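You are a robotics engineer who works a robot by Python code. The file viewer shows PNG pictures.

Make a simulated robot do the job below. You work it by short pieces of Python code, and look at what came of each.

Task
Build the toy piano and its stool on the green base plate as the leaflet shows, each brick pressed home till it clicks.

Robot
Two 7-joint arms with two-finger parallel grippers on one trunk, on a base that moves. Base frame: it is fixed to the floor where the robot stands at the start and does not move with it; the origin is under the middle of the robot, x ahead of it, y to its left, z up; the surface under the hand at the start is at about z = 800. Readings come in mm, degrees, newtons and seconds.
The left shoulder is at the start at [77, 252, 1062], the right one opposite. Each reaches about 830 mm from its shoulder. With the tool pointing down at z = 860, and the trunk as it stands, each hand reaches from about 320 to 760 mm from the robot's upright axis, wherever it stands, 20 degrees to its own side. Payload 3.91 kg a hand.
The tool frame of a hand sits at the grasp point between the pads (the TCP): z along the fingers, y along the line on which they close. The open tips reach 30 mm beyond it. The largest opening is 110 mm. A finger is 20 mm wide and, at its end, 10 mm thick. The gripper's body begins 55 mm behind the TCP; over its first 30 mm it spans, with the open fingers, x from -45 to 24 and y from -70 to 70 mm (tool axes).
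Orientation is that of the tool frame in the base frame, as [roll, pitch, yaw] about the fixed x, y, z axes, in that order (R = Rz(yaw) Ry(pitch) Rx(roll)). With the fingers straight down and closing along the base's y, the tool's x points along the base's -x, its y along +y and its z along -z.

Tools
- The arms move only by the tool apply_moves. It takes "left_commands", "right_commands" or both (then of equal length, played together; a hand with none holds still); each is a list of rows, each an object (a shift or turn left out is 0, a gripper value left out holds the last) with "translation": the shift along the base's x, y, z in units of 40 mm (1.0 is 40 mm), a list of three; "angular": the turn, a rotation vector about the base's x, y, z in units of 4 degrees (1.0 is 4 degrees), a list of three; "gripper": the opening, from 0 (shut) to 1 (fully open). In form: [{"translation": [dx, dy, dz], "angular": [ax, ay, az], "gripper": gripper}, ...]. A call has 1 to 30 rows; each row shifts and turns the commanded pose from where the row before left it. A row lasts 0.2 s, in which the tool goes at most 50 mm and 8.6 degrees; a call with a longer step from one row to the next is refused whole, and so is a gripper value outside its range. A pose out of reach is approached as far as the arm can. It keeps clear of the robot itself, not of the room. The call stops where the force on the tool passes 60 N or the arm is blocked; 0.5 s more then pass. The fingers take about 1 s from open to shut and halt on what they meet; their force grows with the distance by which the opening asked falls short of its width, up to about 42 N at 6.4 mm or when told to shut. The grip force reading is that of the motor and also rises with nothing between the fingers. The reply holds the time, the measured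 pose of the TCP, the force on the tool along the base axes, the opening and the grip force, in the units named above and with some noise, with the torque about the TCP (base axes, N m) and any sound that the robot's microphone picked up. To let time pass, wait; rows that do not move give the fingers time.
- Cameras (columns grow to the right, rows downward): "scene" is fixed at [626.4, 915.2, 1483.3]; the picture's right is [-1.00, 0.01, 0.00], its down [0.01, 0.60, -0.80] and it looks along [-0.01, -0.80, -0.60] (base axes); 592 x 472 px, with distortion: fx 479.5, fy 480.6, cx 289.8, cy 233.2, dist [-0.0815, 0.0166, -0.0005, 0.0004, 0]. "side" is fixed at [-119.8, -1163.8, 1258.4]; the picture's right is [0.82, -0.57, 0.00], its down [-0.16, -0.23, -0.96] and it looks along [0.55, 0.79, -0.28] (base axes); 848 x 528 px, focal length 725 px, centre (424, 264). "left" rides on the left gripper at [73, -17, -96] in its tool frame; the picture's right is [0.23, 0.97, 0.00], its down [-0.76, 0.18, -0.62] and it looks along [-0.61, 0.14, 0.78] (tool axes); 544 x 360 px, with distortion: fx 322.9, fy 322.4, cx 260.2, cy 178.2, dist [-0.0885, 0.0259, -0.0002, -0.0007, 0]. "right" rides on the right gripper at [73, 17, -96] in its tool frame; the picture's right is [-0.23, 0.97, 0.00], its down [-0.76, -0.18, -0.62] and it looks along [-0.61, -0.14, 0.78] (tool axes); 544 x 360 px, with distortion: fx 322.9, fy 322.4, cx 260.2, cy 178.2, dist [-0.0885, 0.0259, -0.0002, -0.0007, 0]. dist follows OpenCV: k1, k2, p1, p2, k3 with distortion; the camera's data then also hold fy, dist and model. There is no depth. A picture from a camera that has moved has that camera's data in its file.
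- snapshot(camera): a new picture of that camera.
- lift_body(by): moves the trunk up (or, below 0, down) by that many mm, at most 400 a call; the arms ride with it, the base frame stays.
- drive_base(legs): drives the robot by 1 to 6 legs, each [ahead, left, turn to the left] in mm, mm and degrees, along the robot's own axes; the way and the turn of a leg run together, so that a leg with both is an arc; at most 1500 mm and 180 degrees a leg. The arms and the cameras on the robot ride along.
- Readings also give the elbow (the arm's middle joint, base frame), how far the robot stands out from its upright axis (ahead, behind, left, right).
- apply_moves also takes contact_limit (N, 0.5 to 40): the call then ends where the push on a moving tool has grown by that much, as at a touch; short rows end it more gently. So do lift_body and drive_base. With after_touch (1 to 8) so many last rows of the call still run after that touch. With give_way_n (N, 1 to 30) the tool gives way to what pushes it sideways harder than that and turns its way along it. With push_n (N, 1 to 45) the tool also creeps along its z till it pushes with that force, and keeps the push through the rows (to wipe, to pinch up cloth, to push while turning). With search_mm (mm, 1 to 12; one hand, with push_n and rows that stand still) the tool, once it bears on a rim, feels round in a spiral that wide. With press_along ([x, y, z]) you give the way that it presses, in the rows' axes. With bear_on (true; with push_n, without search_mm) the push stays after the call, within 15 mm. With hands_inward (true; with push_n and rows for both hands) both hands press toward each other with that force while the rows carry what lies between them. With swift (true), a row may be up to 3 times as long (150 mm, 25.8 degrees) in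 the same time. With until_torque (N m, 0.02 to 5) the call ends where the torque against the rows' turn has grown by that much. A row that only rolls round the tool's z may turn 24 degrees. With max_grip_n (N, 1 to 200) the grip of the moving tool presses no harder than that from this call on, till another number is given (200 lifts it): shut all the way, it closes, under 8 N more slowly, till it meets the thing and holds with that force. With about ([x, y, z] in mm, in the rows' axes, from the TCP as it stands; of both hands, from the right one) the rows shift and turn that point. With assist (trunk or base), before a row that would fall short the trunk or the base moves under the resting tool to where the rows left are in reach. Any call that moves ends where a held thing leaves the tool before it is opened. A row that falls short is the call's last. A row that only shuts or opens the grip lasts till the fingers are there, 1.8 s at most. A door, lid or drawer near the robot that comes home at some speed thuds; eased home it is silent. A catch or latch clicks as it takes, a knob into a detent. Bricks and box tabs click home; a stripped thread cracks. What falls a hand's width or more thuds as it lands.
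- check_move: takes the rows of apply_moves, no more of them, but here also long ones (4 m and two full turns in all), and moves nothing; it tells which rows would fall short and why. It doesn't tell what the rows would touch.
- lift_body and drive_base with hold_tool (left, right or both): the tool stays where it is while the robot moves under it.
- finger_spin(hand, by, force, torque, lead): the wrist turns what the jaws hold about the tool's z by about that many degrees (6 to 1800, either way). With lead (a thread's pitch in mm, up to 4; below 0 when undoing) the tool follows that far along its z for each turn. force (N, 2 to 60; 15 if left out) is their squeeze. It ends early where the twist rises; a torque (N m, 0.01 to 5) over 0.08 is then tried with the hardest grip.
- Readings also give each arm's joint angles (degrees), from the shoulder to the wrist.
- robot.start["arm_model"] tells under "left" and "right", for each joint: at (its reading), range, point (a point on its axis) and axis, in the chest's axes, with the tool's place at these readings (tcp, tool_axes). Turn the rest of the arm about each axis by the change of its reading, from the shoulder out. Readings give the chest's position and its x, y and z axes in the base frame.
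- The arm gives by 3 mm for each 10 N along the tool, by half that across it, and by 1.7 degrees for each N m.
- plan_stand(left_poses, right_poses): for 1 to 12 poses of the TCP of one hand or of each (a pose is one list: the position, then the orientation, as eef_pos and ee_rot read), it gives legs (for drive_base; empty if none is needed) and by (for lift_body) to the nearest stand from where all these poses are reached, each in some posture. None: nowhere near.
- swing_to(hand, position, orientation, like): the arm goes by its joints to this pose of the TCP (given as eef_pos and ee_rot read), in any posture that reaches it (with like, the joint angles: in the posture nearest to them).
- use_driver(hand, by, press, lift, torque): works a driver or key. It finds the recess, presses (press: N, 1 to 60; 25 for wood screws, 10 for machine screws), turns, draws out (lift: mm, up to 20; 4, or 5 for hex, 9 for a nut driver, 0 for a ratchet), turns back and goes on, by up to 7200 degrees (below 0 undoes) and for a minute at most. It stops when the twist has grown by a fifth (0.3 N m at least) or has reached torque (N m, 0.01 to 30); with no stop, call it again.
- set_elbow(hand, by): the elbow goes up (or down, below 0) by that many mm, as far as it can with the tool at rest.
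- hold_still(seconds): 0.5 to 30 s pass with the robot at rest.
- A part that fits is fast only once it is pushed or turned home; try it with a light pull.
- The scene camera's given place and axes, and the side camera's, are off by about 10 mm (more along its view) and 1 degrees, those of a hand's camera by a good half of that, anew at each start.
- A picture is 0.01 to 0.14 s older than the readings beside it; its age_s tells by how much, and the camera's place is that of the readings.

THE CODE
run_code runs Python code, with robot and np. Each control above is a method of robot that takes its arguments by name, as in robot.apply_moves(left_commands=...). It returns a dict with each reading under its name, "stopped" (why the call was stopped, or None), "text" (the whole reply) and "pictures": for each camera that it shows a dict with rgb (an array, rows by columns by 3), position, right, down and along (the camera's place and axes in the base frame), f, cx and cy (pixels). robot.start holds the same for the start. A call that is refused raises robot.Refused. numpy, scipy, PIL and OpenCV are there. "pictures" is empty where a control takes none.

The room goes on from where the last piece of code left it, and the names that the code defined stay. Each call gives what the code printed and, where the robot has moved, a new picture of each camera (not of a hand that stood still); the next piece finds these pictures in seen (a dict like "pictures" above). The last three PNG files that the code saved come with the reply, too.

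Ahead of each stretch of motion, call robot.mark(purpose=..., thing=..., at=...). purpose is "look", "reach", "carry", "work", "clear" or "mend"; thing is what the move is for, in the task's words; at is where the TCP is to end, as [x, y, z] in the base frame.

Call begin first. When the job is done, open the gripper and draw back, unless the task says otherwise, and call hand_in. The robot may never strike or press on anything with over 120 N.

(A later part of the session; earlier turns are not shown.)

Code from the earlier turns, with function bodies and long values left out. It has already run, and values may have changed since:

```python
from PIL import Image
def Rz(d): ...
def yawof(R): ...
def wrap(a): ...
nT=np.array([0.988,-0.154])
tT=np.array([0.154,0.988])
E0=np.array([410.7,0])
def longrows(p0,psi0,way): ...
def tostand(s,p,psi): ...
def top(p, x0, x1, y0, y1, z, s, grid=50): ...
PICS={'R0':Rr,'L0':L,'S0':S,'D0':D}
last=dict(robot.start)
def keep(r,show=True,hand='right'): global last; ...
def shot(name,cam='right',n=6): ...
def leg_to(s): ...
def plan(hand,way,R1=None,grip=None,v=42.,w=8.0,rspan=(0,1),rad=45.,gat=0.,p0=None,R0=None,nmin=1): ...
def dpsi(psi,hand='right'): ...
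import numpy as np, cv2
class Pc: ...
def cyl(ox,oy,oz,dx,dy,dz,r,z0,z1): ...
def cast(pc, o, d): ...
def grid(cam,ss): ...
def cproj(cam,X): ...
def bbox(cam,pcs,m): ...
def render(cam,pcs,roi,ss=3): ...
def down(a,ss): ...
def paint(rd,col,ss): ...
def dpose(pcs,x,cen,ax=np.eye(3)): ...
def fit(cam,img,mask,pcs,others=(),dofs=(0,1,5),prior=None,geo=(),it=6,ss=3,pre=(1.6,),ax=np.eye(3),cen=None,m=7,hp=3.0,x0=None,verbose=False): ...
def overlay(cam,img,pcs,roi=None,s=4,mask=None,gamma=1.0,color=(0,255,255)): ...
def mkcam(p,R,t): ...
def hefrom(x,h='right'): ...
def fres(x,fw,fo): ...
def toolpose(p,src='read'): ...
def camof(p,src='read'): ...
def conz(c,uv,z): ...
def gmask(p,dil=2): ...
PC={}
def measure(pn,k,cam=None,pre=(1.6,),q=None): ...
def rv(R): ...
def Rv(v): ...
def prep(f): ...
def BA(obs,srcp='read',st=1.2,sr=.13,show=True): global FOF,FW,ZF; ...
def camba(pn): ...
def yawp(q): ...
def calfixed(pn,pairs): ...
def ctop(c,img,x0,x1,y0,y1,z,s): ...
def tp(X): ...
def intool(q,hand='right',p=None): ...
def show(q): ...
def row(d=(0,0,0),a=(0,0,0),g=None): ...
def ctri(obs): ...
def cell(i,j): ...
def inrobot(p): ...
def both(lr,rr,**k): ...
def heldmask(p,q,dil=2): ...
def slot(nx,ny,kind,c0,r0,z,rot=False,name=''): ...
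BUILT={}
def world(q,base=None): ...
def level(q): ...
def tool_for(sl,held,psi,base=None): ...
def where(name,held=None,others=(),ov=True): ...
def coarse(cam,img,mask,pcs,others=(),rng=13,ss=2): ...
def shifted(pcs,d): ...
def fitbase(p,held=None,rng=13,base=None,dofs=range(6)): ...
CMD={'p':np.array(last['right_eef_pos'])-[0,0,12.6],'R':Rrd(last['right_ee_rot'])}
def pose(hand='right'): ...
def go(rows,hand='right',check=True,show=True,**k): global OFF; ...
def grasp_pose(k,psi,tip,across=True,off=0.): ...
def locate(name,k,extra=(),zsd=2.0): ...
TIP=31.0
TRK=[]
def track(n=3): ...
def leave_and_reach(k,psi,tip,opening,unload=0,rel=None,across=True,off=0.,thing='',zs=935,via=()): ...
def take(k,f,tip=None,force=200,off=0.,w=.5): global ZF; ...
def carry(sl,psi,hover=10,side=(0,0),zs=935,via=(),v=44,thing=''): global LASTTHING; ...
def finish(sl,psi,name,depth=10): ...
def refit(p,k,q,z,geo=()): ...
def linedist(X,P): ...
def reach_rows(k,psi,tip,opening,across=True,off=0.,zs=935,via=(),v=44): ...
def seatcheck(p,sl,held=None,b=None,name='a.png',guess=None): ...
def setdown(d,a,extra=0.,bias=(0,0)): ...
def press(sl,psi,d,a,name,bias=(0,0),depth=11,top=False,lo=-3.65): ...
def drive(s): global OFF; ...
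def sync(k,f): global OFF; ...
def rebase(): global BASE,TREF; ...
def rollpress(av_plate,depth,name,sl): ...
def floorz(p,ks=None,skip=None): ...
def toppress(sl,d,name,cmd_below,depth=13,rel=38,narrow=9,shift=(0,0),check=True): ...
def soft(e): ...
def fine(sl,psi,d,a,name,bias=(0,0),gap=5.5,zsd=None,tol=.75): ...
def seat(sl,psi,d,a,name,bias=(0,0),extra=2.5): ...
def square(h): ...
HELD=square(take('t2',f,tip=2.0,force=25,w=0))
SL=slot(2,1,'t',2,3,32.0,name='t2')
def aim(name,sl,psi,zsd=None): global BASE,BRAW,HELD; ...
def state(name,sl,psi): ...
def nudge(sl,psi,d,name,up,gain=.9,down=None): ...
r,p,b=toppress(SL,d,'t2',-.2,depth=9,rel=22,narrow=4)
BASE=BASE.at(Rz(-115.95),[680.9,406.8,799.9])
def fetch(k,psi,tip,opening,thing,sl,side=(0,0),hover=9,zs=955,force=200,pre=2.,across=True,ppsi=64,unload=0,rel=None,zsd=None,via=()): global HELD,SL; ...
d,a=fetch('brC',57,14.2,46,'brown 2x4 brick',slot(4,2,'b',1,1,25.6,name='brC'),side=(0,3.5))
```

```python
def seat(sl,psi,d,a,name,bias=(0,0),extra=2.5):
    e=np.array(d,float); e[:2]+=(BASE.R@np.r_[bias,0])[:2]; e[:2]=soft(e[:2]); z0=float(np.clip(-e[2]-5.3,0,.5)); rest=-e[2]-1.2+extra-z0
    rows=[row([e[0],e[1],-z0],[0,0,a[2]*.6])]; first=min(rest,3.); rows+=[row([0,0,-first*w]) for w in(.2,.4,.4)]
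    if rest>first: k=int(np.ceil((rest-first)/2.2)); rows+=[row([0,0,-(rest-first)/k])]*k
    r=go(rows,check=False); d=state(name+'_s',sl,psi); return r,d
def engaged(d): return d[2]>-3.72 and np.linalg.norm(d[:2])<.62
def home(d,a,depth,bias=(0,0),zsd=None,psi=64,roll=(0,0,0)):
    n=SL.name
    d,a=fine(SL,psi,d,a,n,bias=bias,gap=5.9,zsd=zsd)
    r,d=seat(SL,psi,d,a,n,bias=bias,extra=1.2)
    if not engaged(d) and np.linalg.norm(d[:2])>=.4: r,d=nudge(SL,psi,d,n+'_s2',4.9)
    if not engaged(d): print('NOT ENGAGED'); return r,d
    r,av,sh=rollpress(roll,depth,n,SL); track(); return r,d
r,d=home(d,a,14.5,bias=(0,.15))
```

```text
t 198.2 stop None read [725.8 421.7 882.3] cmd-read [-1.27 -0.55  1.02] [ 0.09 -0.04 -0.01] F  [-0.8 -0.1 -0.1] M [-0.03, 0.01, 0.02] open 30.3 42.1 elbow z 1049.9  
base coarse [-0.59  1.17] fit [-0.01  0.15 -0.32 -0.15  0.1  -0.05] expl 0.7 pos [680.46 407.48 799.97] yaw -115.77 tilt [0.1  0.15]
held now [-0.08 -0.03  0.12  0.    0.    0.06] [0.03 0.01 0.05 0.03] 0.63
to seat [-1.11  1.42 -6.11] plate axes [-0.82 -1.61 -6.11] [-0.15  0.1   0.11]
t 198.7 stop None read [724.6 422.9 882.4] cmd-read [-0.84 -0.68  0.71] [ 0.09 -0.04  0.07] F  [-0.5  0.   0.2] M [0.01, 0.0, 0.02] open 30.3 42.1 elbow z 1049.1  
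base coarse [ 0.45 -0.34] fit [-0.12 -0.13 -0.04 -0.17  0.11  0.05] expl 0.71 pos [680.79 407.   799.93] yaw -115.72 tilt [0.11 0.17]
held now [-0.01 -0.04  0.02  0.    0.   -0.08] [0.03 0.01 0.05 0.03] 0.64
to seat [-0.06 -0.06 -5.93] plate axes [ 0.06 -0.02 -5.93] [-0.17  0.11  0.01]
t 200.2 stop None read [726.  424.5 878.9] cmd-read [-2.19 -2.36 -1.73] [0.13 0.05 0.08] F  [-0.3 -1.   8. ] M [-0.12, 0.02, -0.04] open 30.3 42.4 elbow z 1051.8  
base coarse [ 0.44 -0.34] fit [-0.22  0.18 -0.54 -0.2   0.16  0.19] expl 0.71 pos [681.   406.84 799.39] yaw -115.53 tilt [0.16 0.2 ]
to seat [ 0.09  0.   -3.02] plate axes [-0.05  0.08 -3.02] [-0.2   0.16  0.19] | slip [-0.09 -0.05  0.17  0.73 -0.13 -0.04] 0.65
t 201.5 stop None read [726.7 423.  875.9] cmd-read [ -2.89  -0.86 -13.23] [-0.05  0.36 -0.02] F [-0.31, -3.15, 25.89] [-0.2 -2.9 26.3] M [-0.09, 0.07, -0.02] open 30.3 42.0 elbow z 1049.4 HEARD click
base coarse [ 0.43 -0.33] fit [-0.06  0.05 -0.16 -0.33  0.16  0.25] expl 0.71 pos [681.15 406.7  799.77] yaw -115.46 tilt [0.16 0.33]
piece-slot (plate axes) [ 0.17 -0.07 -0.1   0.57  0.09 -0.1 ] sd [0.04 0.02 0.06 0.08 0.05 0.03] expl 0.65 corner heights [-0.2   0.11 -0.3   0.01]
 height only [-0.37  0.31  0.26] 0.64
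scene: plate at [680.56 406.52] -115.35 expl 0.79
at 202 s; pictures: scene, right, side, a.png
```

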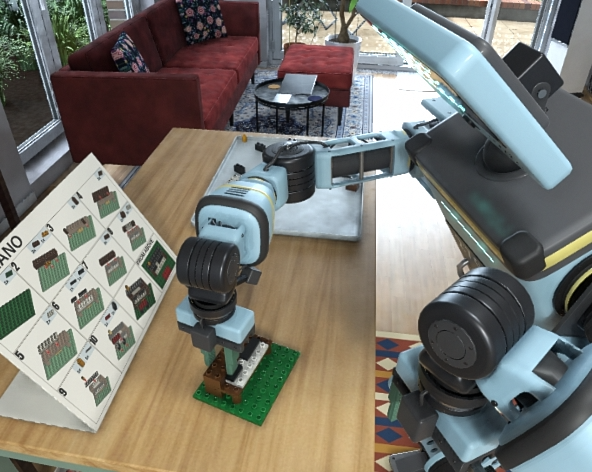

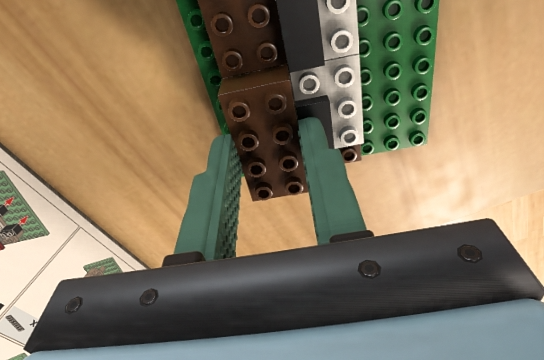

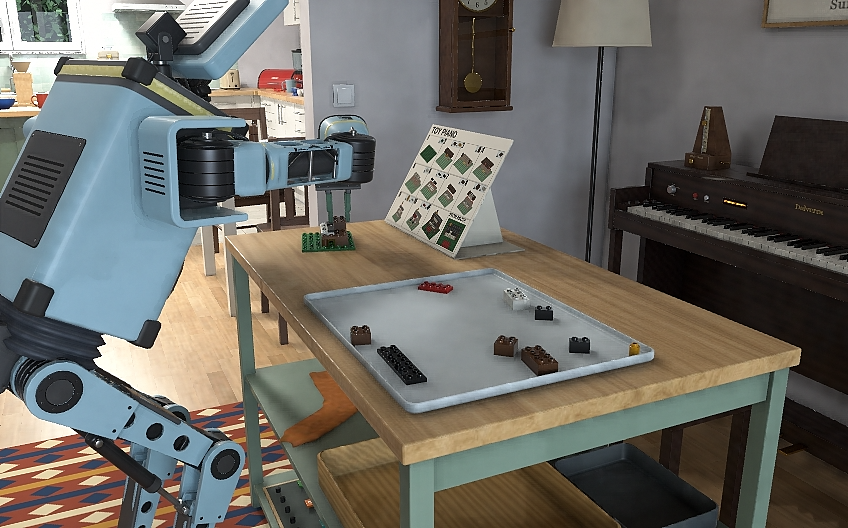

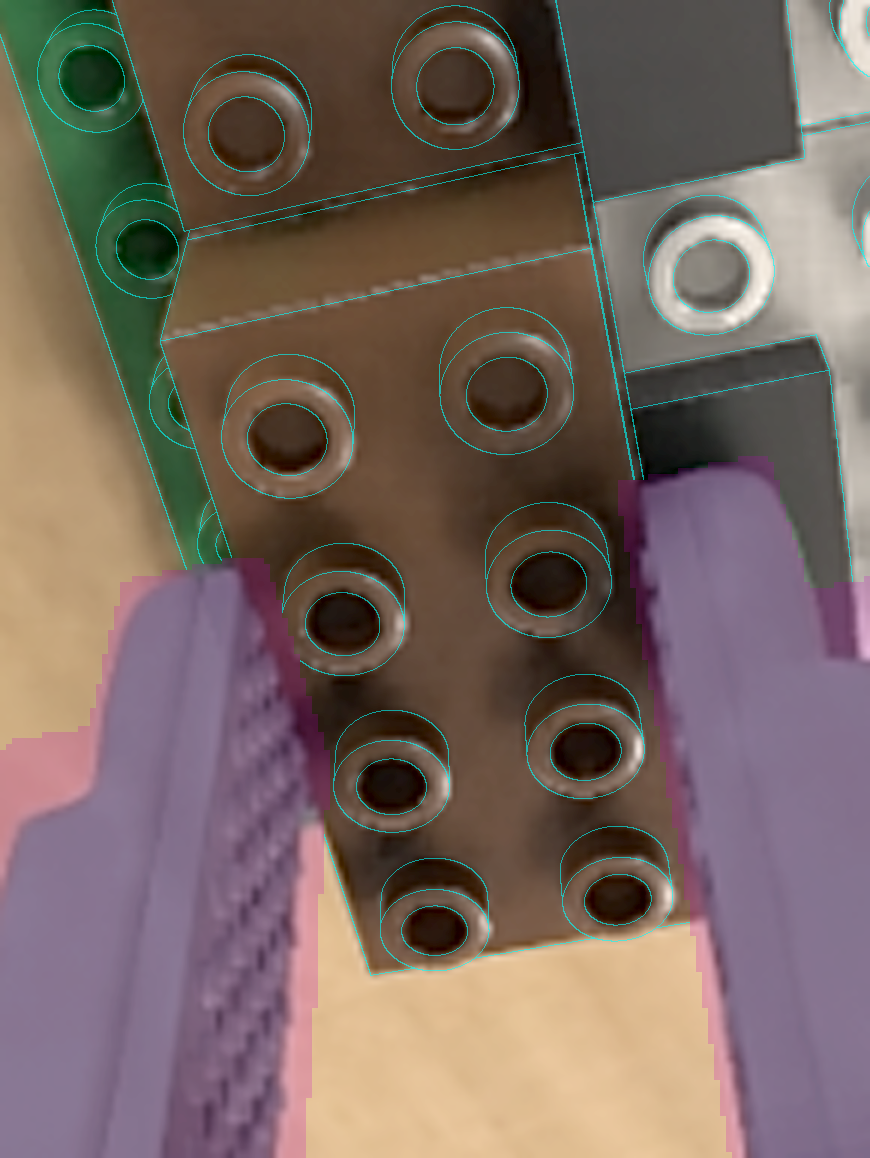

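```python
BUILT['brC']=SL; TREF=(TRK[-1].t[:2].copy(),yawp(TRK[-1]))
import inspect
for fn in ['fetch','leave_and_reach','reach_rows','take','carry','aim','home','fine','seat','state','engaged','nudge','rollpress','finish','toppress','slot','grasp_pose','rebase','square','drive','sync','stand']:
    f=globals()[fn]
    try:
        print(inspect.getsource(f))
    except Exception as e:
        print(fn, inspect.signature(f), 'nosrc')
print(pose())
print({k:(np.round(v.t,1),round(yawp(v),1)) for k,v in PC.items()})
print(list(BUILT))
```

```text
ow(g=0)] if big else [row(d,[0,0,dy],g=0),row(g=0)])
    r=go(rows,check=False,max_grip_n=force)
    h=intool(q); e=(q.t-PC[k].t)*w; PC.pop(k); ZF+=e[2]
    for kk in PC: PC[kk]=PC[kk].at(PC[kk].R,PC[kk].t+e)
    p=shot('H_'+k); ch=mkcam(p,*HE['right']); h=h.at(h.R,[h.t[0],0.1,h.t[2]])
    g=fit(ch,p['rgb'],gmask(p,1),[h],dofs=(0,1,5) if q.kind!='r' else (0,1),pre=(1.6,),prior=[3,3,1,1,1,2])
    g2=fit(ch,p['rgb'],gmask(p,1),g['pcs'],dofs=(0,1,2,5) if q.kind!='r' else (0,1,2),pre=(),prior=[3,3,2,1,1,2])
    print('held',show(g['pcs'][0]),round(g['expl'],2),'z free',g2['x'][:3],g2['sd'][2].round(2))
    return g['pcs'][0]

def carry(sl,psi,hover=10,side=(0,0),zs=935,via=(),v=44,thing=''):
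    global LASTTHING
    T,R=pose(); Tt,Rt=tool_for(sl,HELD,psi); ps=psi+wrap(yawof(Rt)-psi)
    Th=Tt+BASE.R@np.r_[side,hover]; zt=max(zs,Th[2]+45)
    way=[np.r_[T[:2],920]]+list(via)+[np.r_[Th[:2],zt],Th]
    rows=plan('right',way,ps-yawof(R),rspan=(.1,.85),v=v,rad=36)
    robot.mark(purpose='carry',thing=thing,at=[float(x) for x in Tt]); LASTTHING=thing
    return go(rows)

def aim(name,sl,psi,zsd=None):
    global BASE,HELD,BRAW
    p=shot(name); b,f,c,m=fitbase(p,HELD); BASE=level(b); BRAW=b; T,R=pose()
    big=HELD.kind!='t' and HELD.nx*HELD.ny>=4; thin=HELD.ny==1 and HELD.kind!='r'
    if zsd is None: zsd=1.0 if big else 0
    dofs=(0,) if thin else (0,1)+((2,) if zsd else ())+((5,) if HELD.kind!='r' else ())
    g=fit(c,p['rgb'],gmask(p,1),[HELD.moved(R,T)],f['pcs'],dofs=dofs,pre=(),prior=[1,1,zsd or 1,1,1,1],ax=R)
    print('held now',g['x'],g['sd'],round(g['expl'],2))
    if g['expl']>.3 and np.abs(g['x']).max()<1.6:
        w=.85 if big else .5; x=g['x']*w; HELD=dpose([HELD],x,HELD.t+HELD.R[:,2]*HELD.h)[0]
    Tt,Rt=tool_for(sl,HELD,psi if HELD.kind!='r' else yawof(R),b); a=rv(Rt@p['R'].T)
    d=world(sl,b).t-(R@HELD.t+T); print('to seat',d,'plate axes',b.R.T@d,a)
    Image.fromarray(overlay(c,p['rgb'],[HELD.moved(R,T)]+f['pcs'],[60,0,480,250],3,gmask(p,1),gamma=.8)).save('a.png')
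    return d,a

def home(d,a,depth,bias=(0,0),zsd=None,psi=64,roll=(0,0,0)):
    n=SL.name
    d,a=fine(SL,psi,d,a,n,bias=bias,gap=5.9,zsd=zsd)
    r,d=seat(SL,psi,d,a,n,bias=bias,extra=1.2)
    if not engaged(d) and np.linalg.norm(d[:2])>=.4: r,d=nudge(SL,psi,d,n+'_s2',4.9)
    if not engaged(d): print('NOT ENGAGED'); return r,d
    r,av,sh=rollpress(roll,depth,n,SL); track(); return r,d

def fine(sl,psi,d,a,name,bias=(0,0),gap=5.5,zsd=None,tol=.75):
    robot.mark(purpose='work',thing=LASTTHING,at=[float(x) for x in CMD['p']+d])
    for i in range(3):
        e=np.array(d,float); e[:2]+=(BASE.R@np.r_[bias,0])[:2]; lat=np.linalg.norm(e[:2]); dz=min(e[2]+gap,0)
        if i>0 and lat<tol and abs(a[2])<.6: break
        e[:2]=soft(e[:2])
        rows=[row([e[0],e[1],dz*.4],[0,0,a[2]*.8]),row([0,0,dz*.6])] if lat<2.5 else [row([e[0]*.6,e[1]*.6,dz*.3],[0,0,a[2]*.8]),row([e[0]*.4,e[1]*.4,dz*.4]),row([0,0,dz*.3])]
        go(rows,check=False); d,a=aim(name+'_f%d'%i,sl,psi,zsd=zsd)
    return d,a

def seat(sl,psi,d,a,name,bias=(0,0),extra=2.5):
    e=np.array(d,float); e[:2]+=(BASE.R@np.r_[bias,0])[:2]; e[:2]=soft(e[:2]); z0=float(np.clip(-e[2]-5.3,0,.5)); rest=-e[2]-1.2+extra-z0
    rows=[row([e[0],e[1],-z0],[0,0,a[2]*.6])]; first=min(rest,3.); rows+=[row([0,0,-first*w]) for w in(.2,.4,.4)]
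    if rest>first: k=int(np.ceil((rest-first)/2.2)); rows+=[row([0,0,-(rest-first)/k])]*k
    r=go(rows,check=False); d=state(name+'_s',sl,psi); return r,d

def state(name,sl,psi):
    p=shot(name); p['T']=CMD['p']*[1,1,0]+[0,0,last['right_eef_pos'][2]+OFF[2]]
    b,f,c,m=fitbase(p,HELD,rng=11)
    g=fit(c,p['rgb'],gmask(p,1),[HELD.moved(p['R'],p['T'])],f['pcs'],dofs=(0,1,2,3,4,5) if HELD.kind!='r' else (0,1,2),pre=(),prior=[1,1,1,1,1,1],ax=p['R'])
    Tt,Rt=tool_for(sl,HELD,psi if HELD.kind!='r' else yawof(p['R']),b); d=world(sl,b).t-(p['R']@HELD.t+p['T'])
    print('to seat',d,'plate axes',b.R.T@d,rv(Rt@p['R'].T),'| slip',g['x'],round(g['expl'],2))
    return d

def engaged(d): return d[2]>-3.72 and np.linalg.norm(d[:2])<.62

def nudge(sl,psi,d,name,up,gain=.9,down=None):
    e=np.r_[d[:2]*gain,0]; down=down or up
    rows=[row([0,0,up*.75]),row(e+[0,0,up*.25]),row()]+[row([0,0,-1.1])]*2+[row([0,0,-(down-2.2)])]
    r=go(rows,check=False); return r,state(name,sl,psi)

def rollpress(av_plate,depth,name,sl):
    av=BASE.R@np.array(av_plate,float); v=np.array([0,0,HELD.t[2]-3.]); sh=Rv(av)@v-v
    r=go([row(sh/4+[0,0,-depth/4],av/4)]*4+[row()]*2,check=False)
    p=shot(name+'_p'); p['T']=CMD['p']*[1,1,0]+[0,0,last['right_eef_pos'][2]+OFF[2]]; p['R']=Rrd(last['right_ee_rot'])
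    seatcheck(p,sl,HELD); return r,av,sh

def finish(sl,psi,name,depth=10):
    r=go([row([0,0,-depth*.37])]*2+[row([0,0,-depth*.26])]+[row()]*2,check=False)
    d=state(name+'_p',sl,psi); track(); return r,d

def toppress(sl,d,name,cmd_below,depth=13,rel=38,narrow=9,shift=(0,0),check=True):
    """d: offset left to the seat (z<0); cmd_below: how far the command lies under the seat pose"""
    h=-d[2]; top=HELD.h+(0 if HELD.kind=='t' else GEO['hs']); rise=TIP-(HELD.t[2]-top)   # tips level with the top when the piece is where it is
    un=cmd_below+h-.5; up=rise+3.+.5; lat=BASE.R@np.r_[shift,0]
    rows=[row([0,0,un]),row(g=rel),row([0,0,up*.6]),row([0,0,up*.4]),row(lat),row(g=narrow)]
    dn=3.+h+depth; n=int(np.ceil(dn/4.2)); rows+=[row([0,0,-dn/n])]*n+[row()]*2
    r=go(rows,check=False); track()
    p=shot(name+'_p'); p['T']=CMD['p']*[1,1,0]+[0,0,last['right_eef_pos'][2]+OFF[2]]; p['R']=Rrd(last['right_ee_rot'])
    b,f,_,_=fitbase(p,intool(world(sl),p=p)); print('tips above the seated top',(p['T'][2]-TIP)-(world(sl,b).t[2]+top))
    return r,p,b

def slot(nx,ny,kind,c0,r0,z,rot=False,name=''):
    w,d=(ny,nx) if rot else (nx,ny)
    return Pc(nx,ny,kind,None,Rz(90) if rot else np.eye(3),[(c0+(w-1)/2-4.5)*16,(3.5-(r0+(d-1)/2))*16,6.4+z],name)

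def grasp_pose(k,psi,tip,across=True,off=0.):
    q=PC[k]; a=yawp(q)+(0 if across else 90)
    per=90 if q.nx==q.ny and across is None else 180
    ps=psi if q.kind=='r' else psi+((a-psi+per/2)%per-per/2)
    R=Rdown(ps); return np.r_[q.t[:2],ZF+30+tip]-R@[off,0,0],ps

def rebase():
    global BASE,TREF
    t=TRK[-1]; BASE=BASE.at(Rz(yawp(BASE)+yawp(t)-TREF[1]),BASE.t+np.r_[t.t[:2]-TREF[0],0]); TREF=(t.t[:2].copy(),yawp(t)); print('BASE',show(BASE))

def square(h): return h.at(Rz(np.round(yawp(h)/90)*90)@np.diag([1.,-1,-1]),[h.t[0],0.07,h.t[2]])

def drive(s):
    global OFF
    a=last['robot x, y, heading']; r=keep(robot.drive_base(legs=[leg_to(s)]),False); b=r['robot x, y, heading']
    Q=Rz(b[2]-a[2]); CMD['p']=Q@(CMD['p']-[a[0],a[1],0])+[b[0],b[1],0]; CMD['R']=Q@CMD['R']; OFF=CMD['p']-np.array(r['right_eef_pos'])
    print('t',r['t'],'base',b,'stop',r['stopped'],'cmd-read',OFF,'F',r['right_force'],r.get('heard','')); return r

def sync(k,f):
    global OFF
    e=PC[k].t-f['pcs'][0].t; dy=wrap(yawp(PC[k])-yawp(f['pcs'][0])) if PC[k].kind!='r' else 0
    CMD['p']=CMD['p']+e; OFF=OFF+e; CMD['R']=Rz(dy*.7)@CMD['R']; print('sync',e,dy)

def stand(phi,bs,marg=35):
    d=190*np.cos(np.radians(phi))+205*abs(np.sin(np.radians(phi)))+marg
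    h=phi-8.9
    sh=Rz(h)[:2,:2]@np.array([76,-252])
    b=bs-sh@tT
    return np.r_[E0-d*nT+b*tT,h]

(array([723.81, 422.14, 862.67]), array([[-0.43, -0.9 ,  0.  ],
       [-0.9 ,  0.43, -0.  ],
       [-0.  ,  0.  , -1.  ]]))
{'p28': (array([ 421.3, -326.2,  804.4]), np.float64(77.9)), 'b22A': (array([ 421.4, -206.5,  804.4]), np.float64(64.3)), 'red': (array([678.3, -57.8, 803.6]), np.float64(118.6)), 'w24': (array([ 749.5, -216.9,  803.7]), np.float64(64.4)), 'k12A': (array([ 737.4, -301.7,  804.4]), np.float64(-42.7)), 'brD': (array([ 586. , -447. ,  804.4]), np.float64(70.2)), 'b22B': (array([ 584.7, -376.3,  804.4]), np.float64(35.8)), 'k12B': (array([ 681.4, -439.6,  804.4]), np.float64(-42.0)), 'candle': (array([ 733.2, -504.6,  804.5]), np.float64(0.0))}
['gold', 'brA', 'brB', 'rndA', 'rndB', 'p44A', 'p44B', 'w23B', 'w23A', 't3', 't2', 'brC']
at 202 s; pictures: none, as the robot has not moved
```

```python
d,a=fetch('brD',70,14.2,52,'brown 2x4 brick',slot(4,2,'b',5,1,25.6,name='brD'),side=(4,3.5),hover=9,zs=965,unload=14,rel=41)
```

```text
t 207.6 stop None read [ 587.9 -445.3  849.9] cmd-read [-1.92 -1.67  1.7 ] [ 0.09 -0.35 -0.51] F  [ 0.4 -0.2  0.1] M [0.02, 0.01, 0.03] open 52.2 0.0 elbow z 1070.5  
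brD coarse [ 0.79 -0.51] fit [ 0.17  0.04 -0.24  0.    0.   -0.51] [0.03 0.04 0.06 0.04] expl 0.51 | in tool pos [ 0.11 -1.06 47.4 ] yaw -179.49 tilt [-0.  0.]
scene: plate at [680.6  406.61] -115.35 expl 0.77
BASE pos [680.85 407.13 799.93] yaw -115.72 tilt [ 0. -0.]
t 208.5 stop None read [ 589.3 -446.4  848.5] cmd-read [-2.37 -1.04  0.9 ] [ 0.11 -0.57 -0.32] F  [-0.2 -0.1  0.1] M [0.0, -0.03, 0.04] open 30.0 42.6 elbow z 1072.6  
held pos [ 0.27  0.05 45.2 ] yaw 179.65 tilt [-0.  0.] 0.49 z free [ 0.14  0.03 -0.24] 0.06
t 213.7 stop None read [699.3 359.6 882.6] cmd-read [-1.92 -0.09  3.53] [ 0.13  0.05 -0.37] F  [0.2 0.1 0.8] M [0.0, -0.01, -0.07] open 30.0 41.5 elbow z 1045.2  
base coarse [0.01 2.45] fit [-0.1  -1.6   2.04  0.02  0.14 -0.18] expl 0.62 pos [680.73 407.98 801.97] yaw -115.90 tilt [ 0.14 -0.02]
held now [ 0.39  0.07 -0.62  0.    0.    0.35] [0.03 0.02 0.05 0.04] 0.56
to seat [-1.4   6.18 -7.55] plate axes [-4.96 -3.94 -7.55] [0.02 0.14 0.12]
at 214 s; pictures: scene, right, side, b.png, a.png
```

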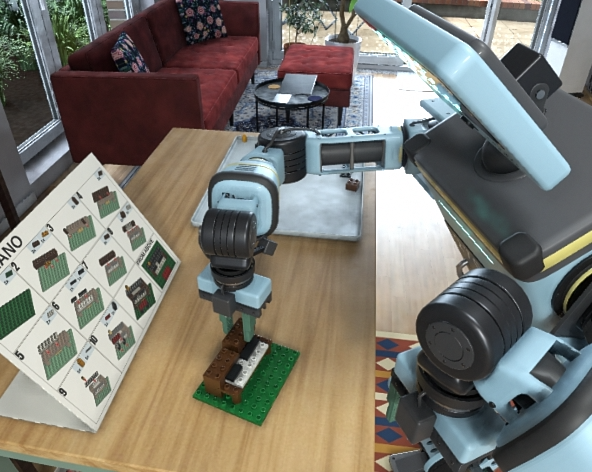

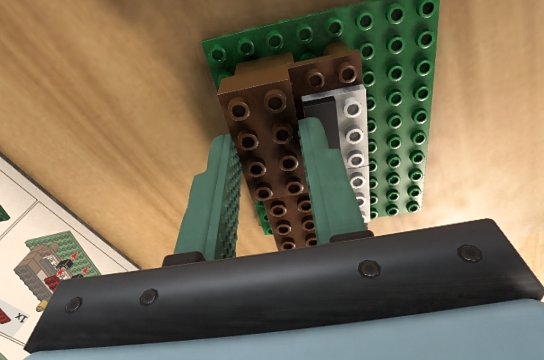

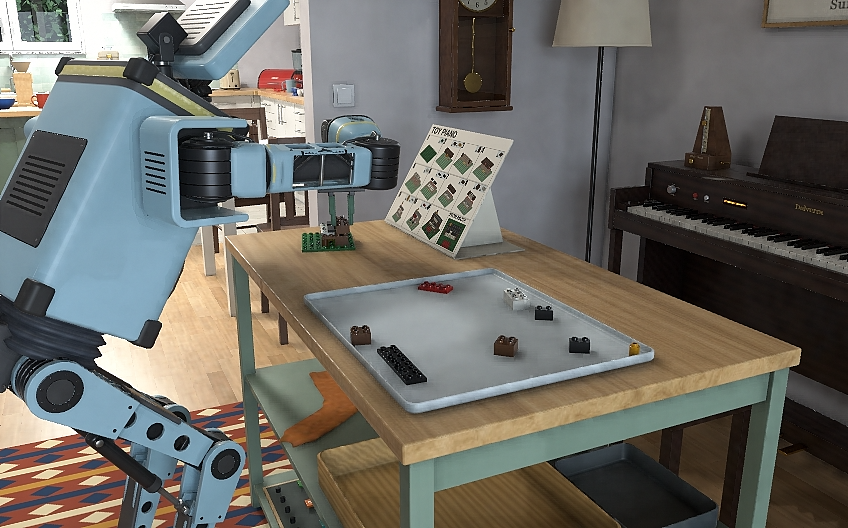

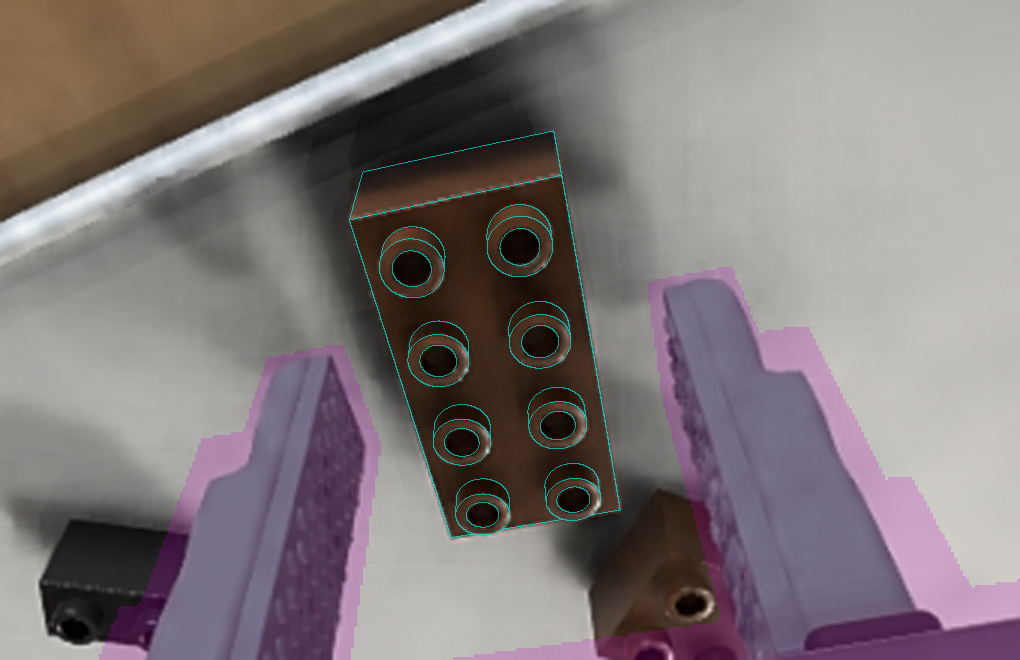

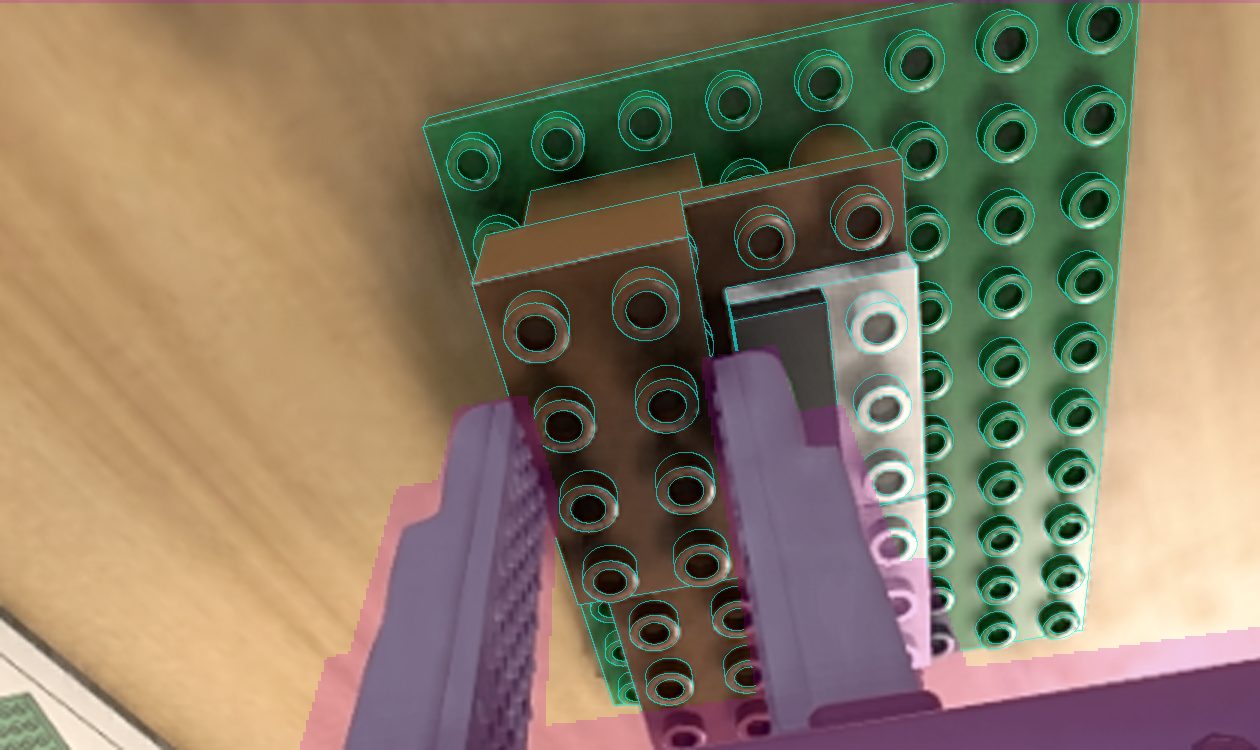

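```python
r,d=home(d,a,14.5,bias=(.2,.15))
```

```text
t 214.4 stop None read [699.1 365.4 882. ] cmd-read [-3.   -0.3   2.49] [ 0.22  0.   -0.28] F  [-0.5  0.1 -0.2] M [-0.01, -0.01, 0.02] open 30.0 41.4 elbow z 1046.6  
base coarse [-0.32 -0.54] fit [-0.18 -0.16 -0.41 -0.    0.02  0.07] expl 0.62 pos [680.26 407.27 801.55] yaw -115.83 tilt [0.02 0.  ]
held now [ 0.03  0.   -0.04  0.    0.    0.02] [0.03 0.02 0.04 0.04] 0.62
to seat [-0.6  -0.07 -6.3 ] plate axes [ 0.32 -0.51 -6.3 ] [-0.    0.02  0.11]
t 215.8 stop None read [698.8 365.4 878.2] cmd-read [-3.03 -0.48 -0.02] [ 0.13  0.05 -0.21] F  [-0.9 -0.2  7.1] M [-0.09, 0.0, 0.02] open 30.0 41.9 elbow z 1042.4  
base coarse [ 0.46 -0.36] fit [-0.26  0.26 -0.8  -0.03  0.1   0.04] expl 0.61 pos [680.44 407.16 800.76] yaw -115.80 tilt [0.1  0.03]
to seat [-0.02  0.04 -3.29] plate axes [-0.03 -0.03 -3.29] [-0.03  0.1   0.08] | slip [-0.01 -0.01  0.01 -0.04 -0.1  -0.  ] 0.59
t 217.1 stop None read [698.4 365.5 875.2] cmd-read [ -2.63  -0.58 -11.52] [-0.05  0.36 -0.11] F [-1.34, -3.49, 26.77] [-1.8 -3.6 27.2] M [-0.12, 0.06, 0.03] open 30.0 42.5 elbow z 1042.7 HEARD click
base coarse [ 0.45 -0.35] fit [-0.16  0.1  -0.48 -0.11  0.07  0.16] expl 0.59 pos [680.54 407.   801.07] yaw -115.67 tilt [0.07 0.11]
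piece-slot (plate axes) [ 0.2  -0.04  0.32  0.66 -0.42 -0.22] sd [0.04 0.02 0.06 0.09 0.06 0.04] expl 0.55 corner heights [-0.09  0.27  0.37  0.73]
 height only [ 0.01  0.1  -0.22] 0.55
scene: plate at [681.03 406.13] -115.3 expl 0.78
at 217 s; pictures: scene, right, side, a.png
```

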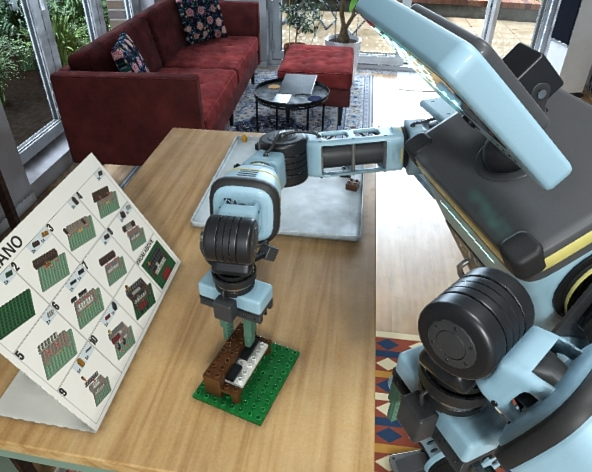

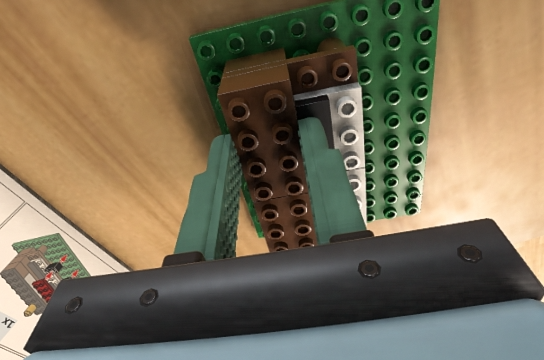

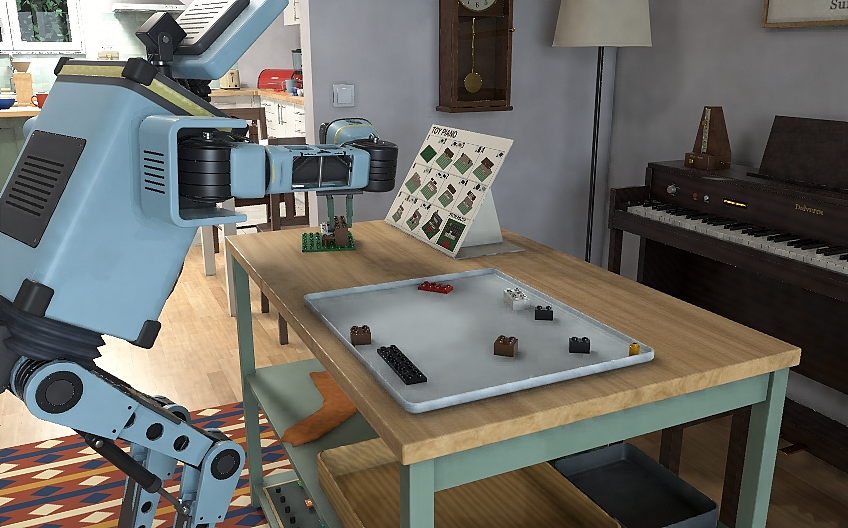

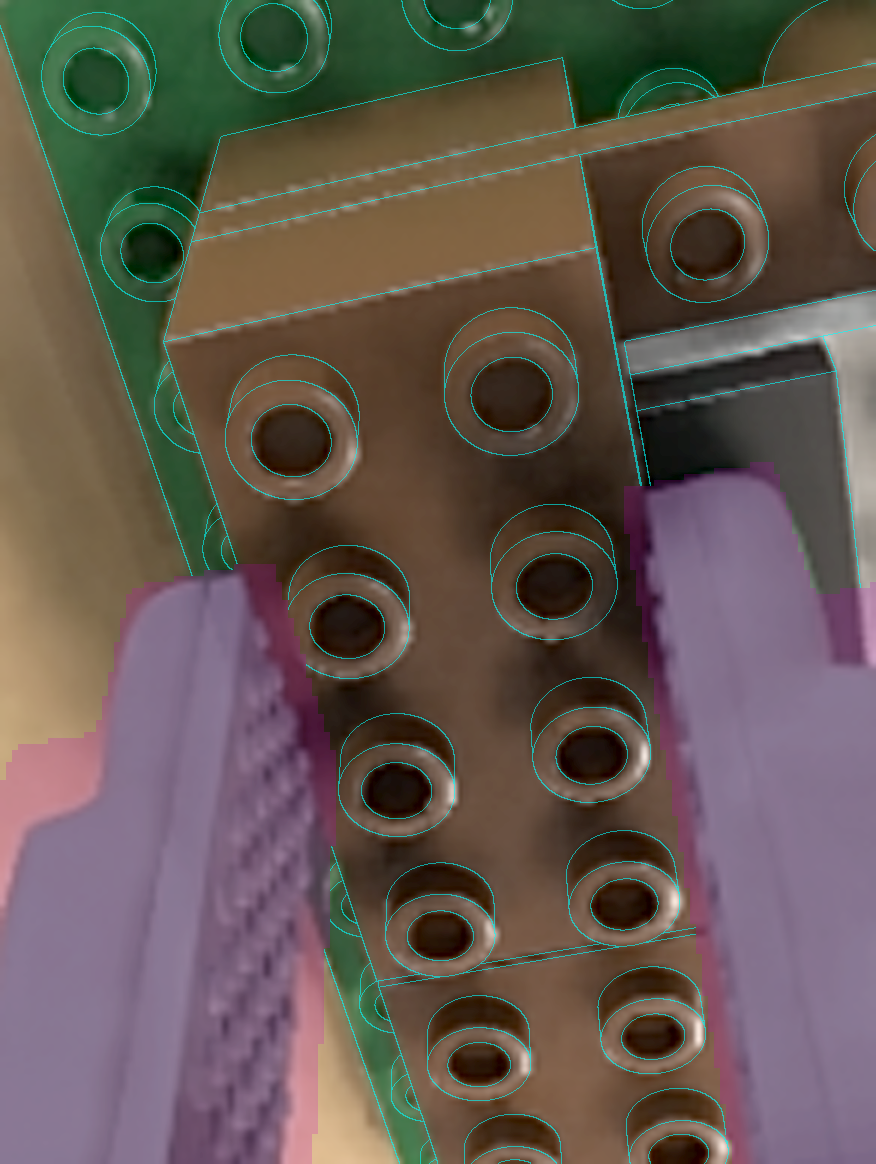

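```python
BUILT['brD']=SL; TREF=(TRK[-1].t[:2].copy(),yawp(TRK[-1]))
print(list(PICS)[:30])
import os,glob
print(sorted(glob.glob('*.png'),key=os.path.getmtime))
```

```text
['R0', 'L0', 'S0', 'D0', 'R1', 'L1', 'R2', 'R3', 'L2', 'R4', 'R5', 'L3', 'L4', 'R6', 'R7', 'R8', 'R9', 'R10', 'R11', 'R12', 'S1', 'R13', 'R14', 'H_brA', 'R15', 'R16', 'R17', 'R18', 'H_brB', 'R19']
['c.png', 'b.png', 'a.png']
at 217 s; pictures: none, as the robot has not moved
```

```python
ims=[np.clip(PICS[k]['rgb'],0,255).astype(np.uint8) for k in ['L1','L2','L3','L4']]
Image.fromarray(np.vstack([np.hstack(ims[:2]),np.hstack(ims[2:])])).save('c.png')
```

```text
at 217 s; pictures: c.png
```

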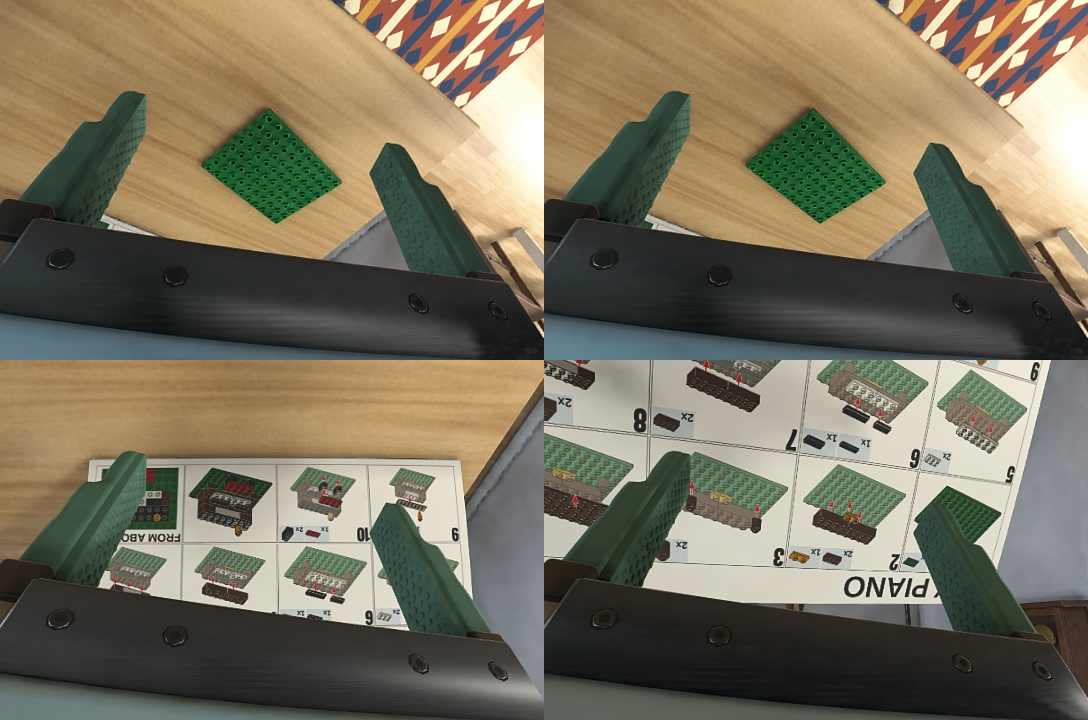

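```python
im=np.clip(PICS['L3']['rgb'],0,255).astype(np.uint8)[::-1,::-1]
H,W=im.shape[:2]
c_=im[H-265:H-95,W-470:W-85]
Image.fromarray(c_).resize((c_.shape[1]*4,c_.shape[0]*4),Image.LANCZOS).save('c.png')
```

```text
at 217 s; pictures: c.png
```

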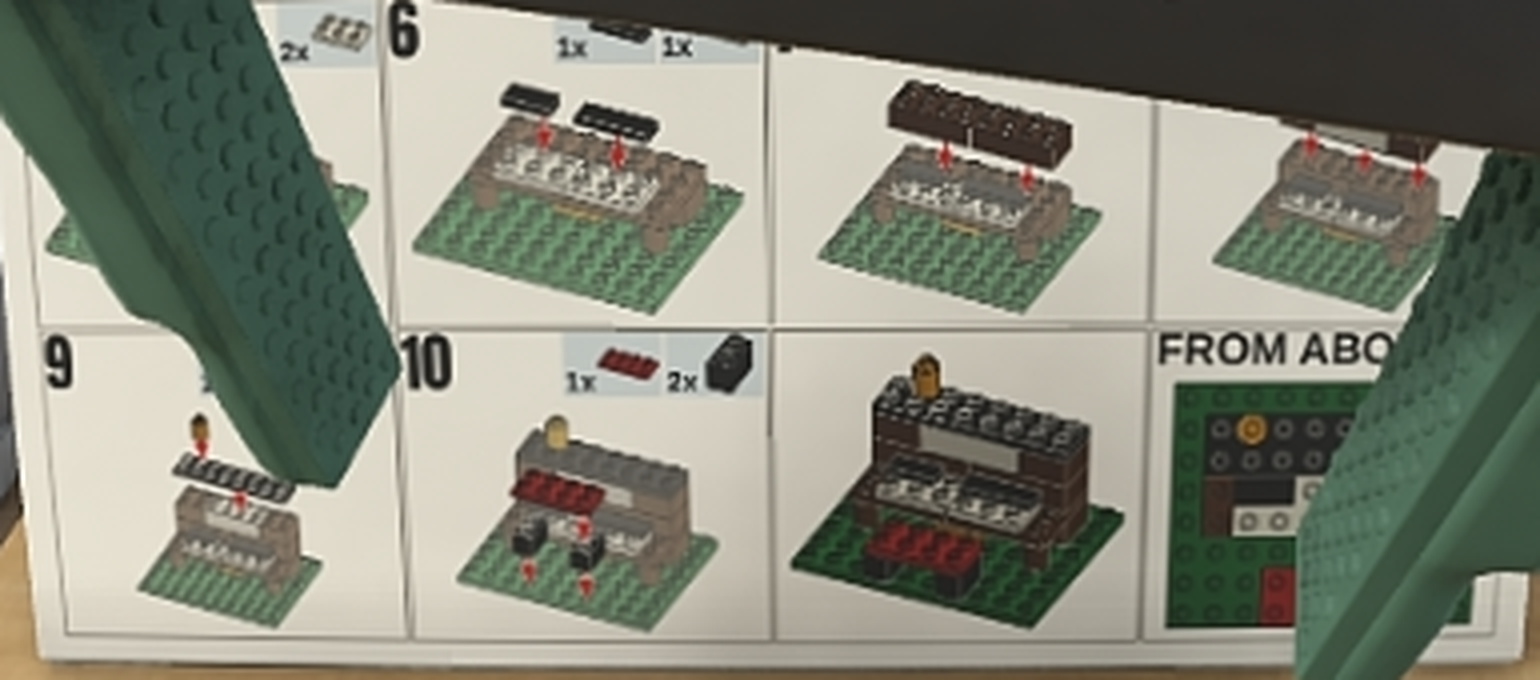

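```python
T,R=pose(); print(yawof(R), last['right_joints'] if 'right_joints' in last else [k for k in last])
print('nT',nT,'tT',tT,'E0',E0)
save=CMD['p'].copy(); CMD['p']=save+[0,0,14]
for psi in (64,-26,154):
    for via in ((),([600,50,965],),([560,-50,950],)):
        rows,Tg,ps=reach_rows('b22A',psi,11,52,True if psi==64 else False,0,965,via)
        tx=robot.check_move(right_commands=([row([0,0,14])]+rows)[:30])['text']
        print(psi,via,len(rows),round(ps,1),tx[:200])
CMD['p']=save
```

```text
64.0858710180337 ['stopped', 'text', 't', 'left_eef_pos', 'left_ee_rot', 'left_force', 'left_mean force', 'left_moment', 'left_opening', 'left_grasp_force', 'left_joint angles', 'left_elbow', 'right_eef_pos', 'right_ee_rot', 'right_force', 'right_mean force', 'right_moment', 'right_opening', 'right_grasp_force', 'right_joint angles', 'right_elbow', "right joints allow a turn about the tool's z of", 'trunk travel left (down, up)', 'robot x, y, heading', 'stands out', 'chest position', 'chest axes', 'heard', 'pictures']
nT [ 0.99 -0.15] tT [0.15 0.99] E0 [410.7   0. ]
64 () 20 64.3 right hand would fall short: row 14, 15, 16 (row 14: joint 4 at its end (1 is at the shoulder); short by 32.0 mm and 0.0 degrees; another posture of the arm reaches the last pose; with assist the robo
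64 ([600, 50, 965],) 20 64.3 every row is in reach
64 ([560, -50, 950],) 20 64.3 every row is in reach
-26 () 20 -25.7 right hand would fall short: row 14, 15, 16 (row 14: joint 4 at its end (1 is at the shoulder); short by 32.0 mm and 5.0 degrees; another posture of the arm reaches the last pose; with assist the robo
-26 ([600, 50, 965],) 20 -25.7 every row is in reach
-26 ([560, -50, 950],) 20 -25.7 every row is in reach
154 () 20 154.3 right hand would fall short: row 14, 15, 16, 17 (row 14: joint 4 at its end (1 is at the shoulder); short by 40.0 mm and 6.0 degrees; another posture of the arm reaches the last pose; with assist the 
154 ([600, 50, 965],) 20 154.3 every row is in reach
154 ([560, -50, 950],) 20 154.3 every row is in reach
at 217 s; pictures: scene, side
```

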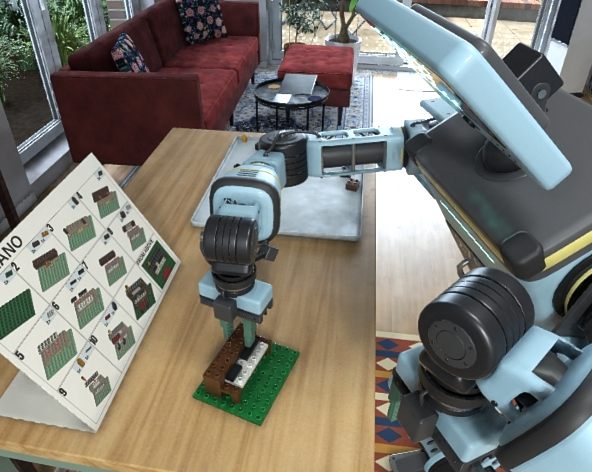

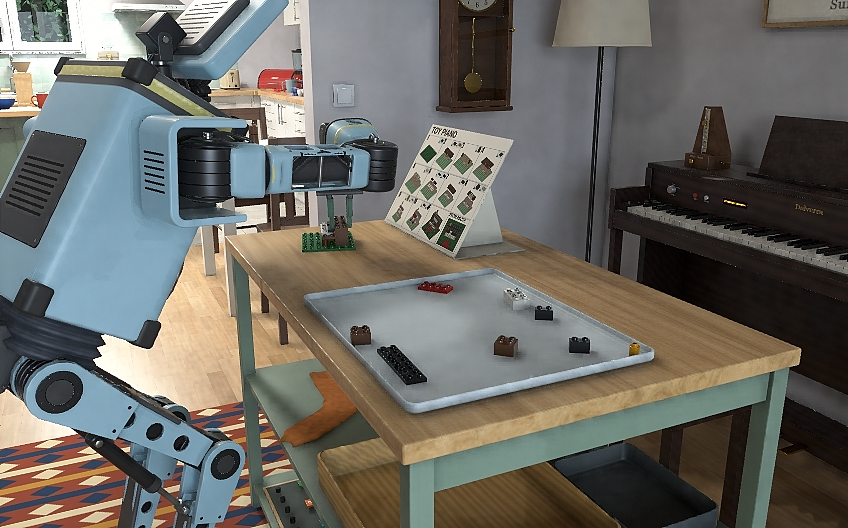

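```python
print(last["right joints allow a turn about the tool's z of"],last['right_joint angles'])
d,a=fetch('b22A',-26,9,52,'brown 2x2 brick',slot(2,2,'b',1,1,44.8,name='b22A'),side=(0,0),hover=9,zs=975,unload=14,rel=41,across=False,via=([575,0,965],))
```

```text
[160.0, -180.0] [117.6, 14.7, -83.5, 84.0, 84.8, -94.8, 15.7]
t 222.2 stop None read [ 424.7 -205.1  845.6] cmd-read [-3.01 -1.59  0.73] [-0.4  -0.14 -0.51] F  [-0.2  0.   0.3] M [0.01, -0.01, 0.0] open 52.4 0.1 elbow z 1051.5  
b22A coarse [-2.67  0.93] fit [ 0.12  0.06 -0.31  0.    0.   -0.37] [0.03 0.02 0.05 0.05] expl 0.69 | in tool pos [ 2.72 -0.22 42.28] yaw 90.37 tilt [0. 0.]
scene: plate at [681.08 406.22] -115.28 expl 0.76
BASE pos [680.3  407.36 801.55] yaw -115.81 tilt [ 0. -0.]
t 223.1 stop None read [ 422.  -206.3  843.7] cmd-read [-2.85  0.6   0.35] [-0.27 -0.09 -0.37] F  [0.4 0.4 1.3] M [-0.01, -0.03, 0.01] open 30.7 42.1 elbow z 1050.8  
held pos [-0.05 -0.06 40.  ] yaw 89.93 tilt [0. 0.] 0.7 z free [-0.01 -0.    0.01] 0.05
t 228.1 stop None read [731.6 438.7 900.5] cmd-read [-1.66 -2.08  1.25] [ 0.   -0.22 -0.28] F  [-0.8  0.2 -0.9] M [-0.03, 0.01, -0.02] open 30.7 41.2 elbow z 1074.1  
base coarse [ 1.1  -1.63] fit [ 0.11  0.29 -0.49 -0.37 -0.08 -0.07] expl 0.69 pos [681.52 405.95 801.07] yaw -115.89 tilt [-0.08  0.37]
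held now [ 0.06  0.12 -0.24  0.    0.   -0.11] [0.05 0.02 0.07 0.07] 0.62
to seat [ 1.29 -1.13 -9.81] plate axes [ 0.4   1.62 -9.82] [-0.37 -0.08 -0.16]
at 228 s; pictures: scene, right, side, b.png, a.png
```

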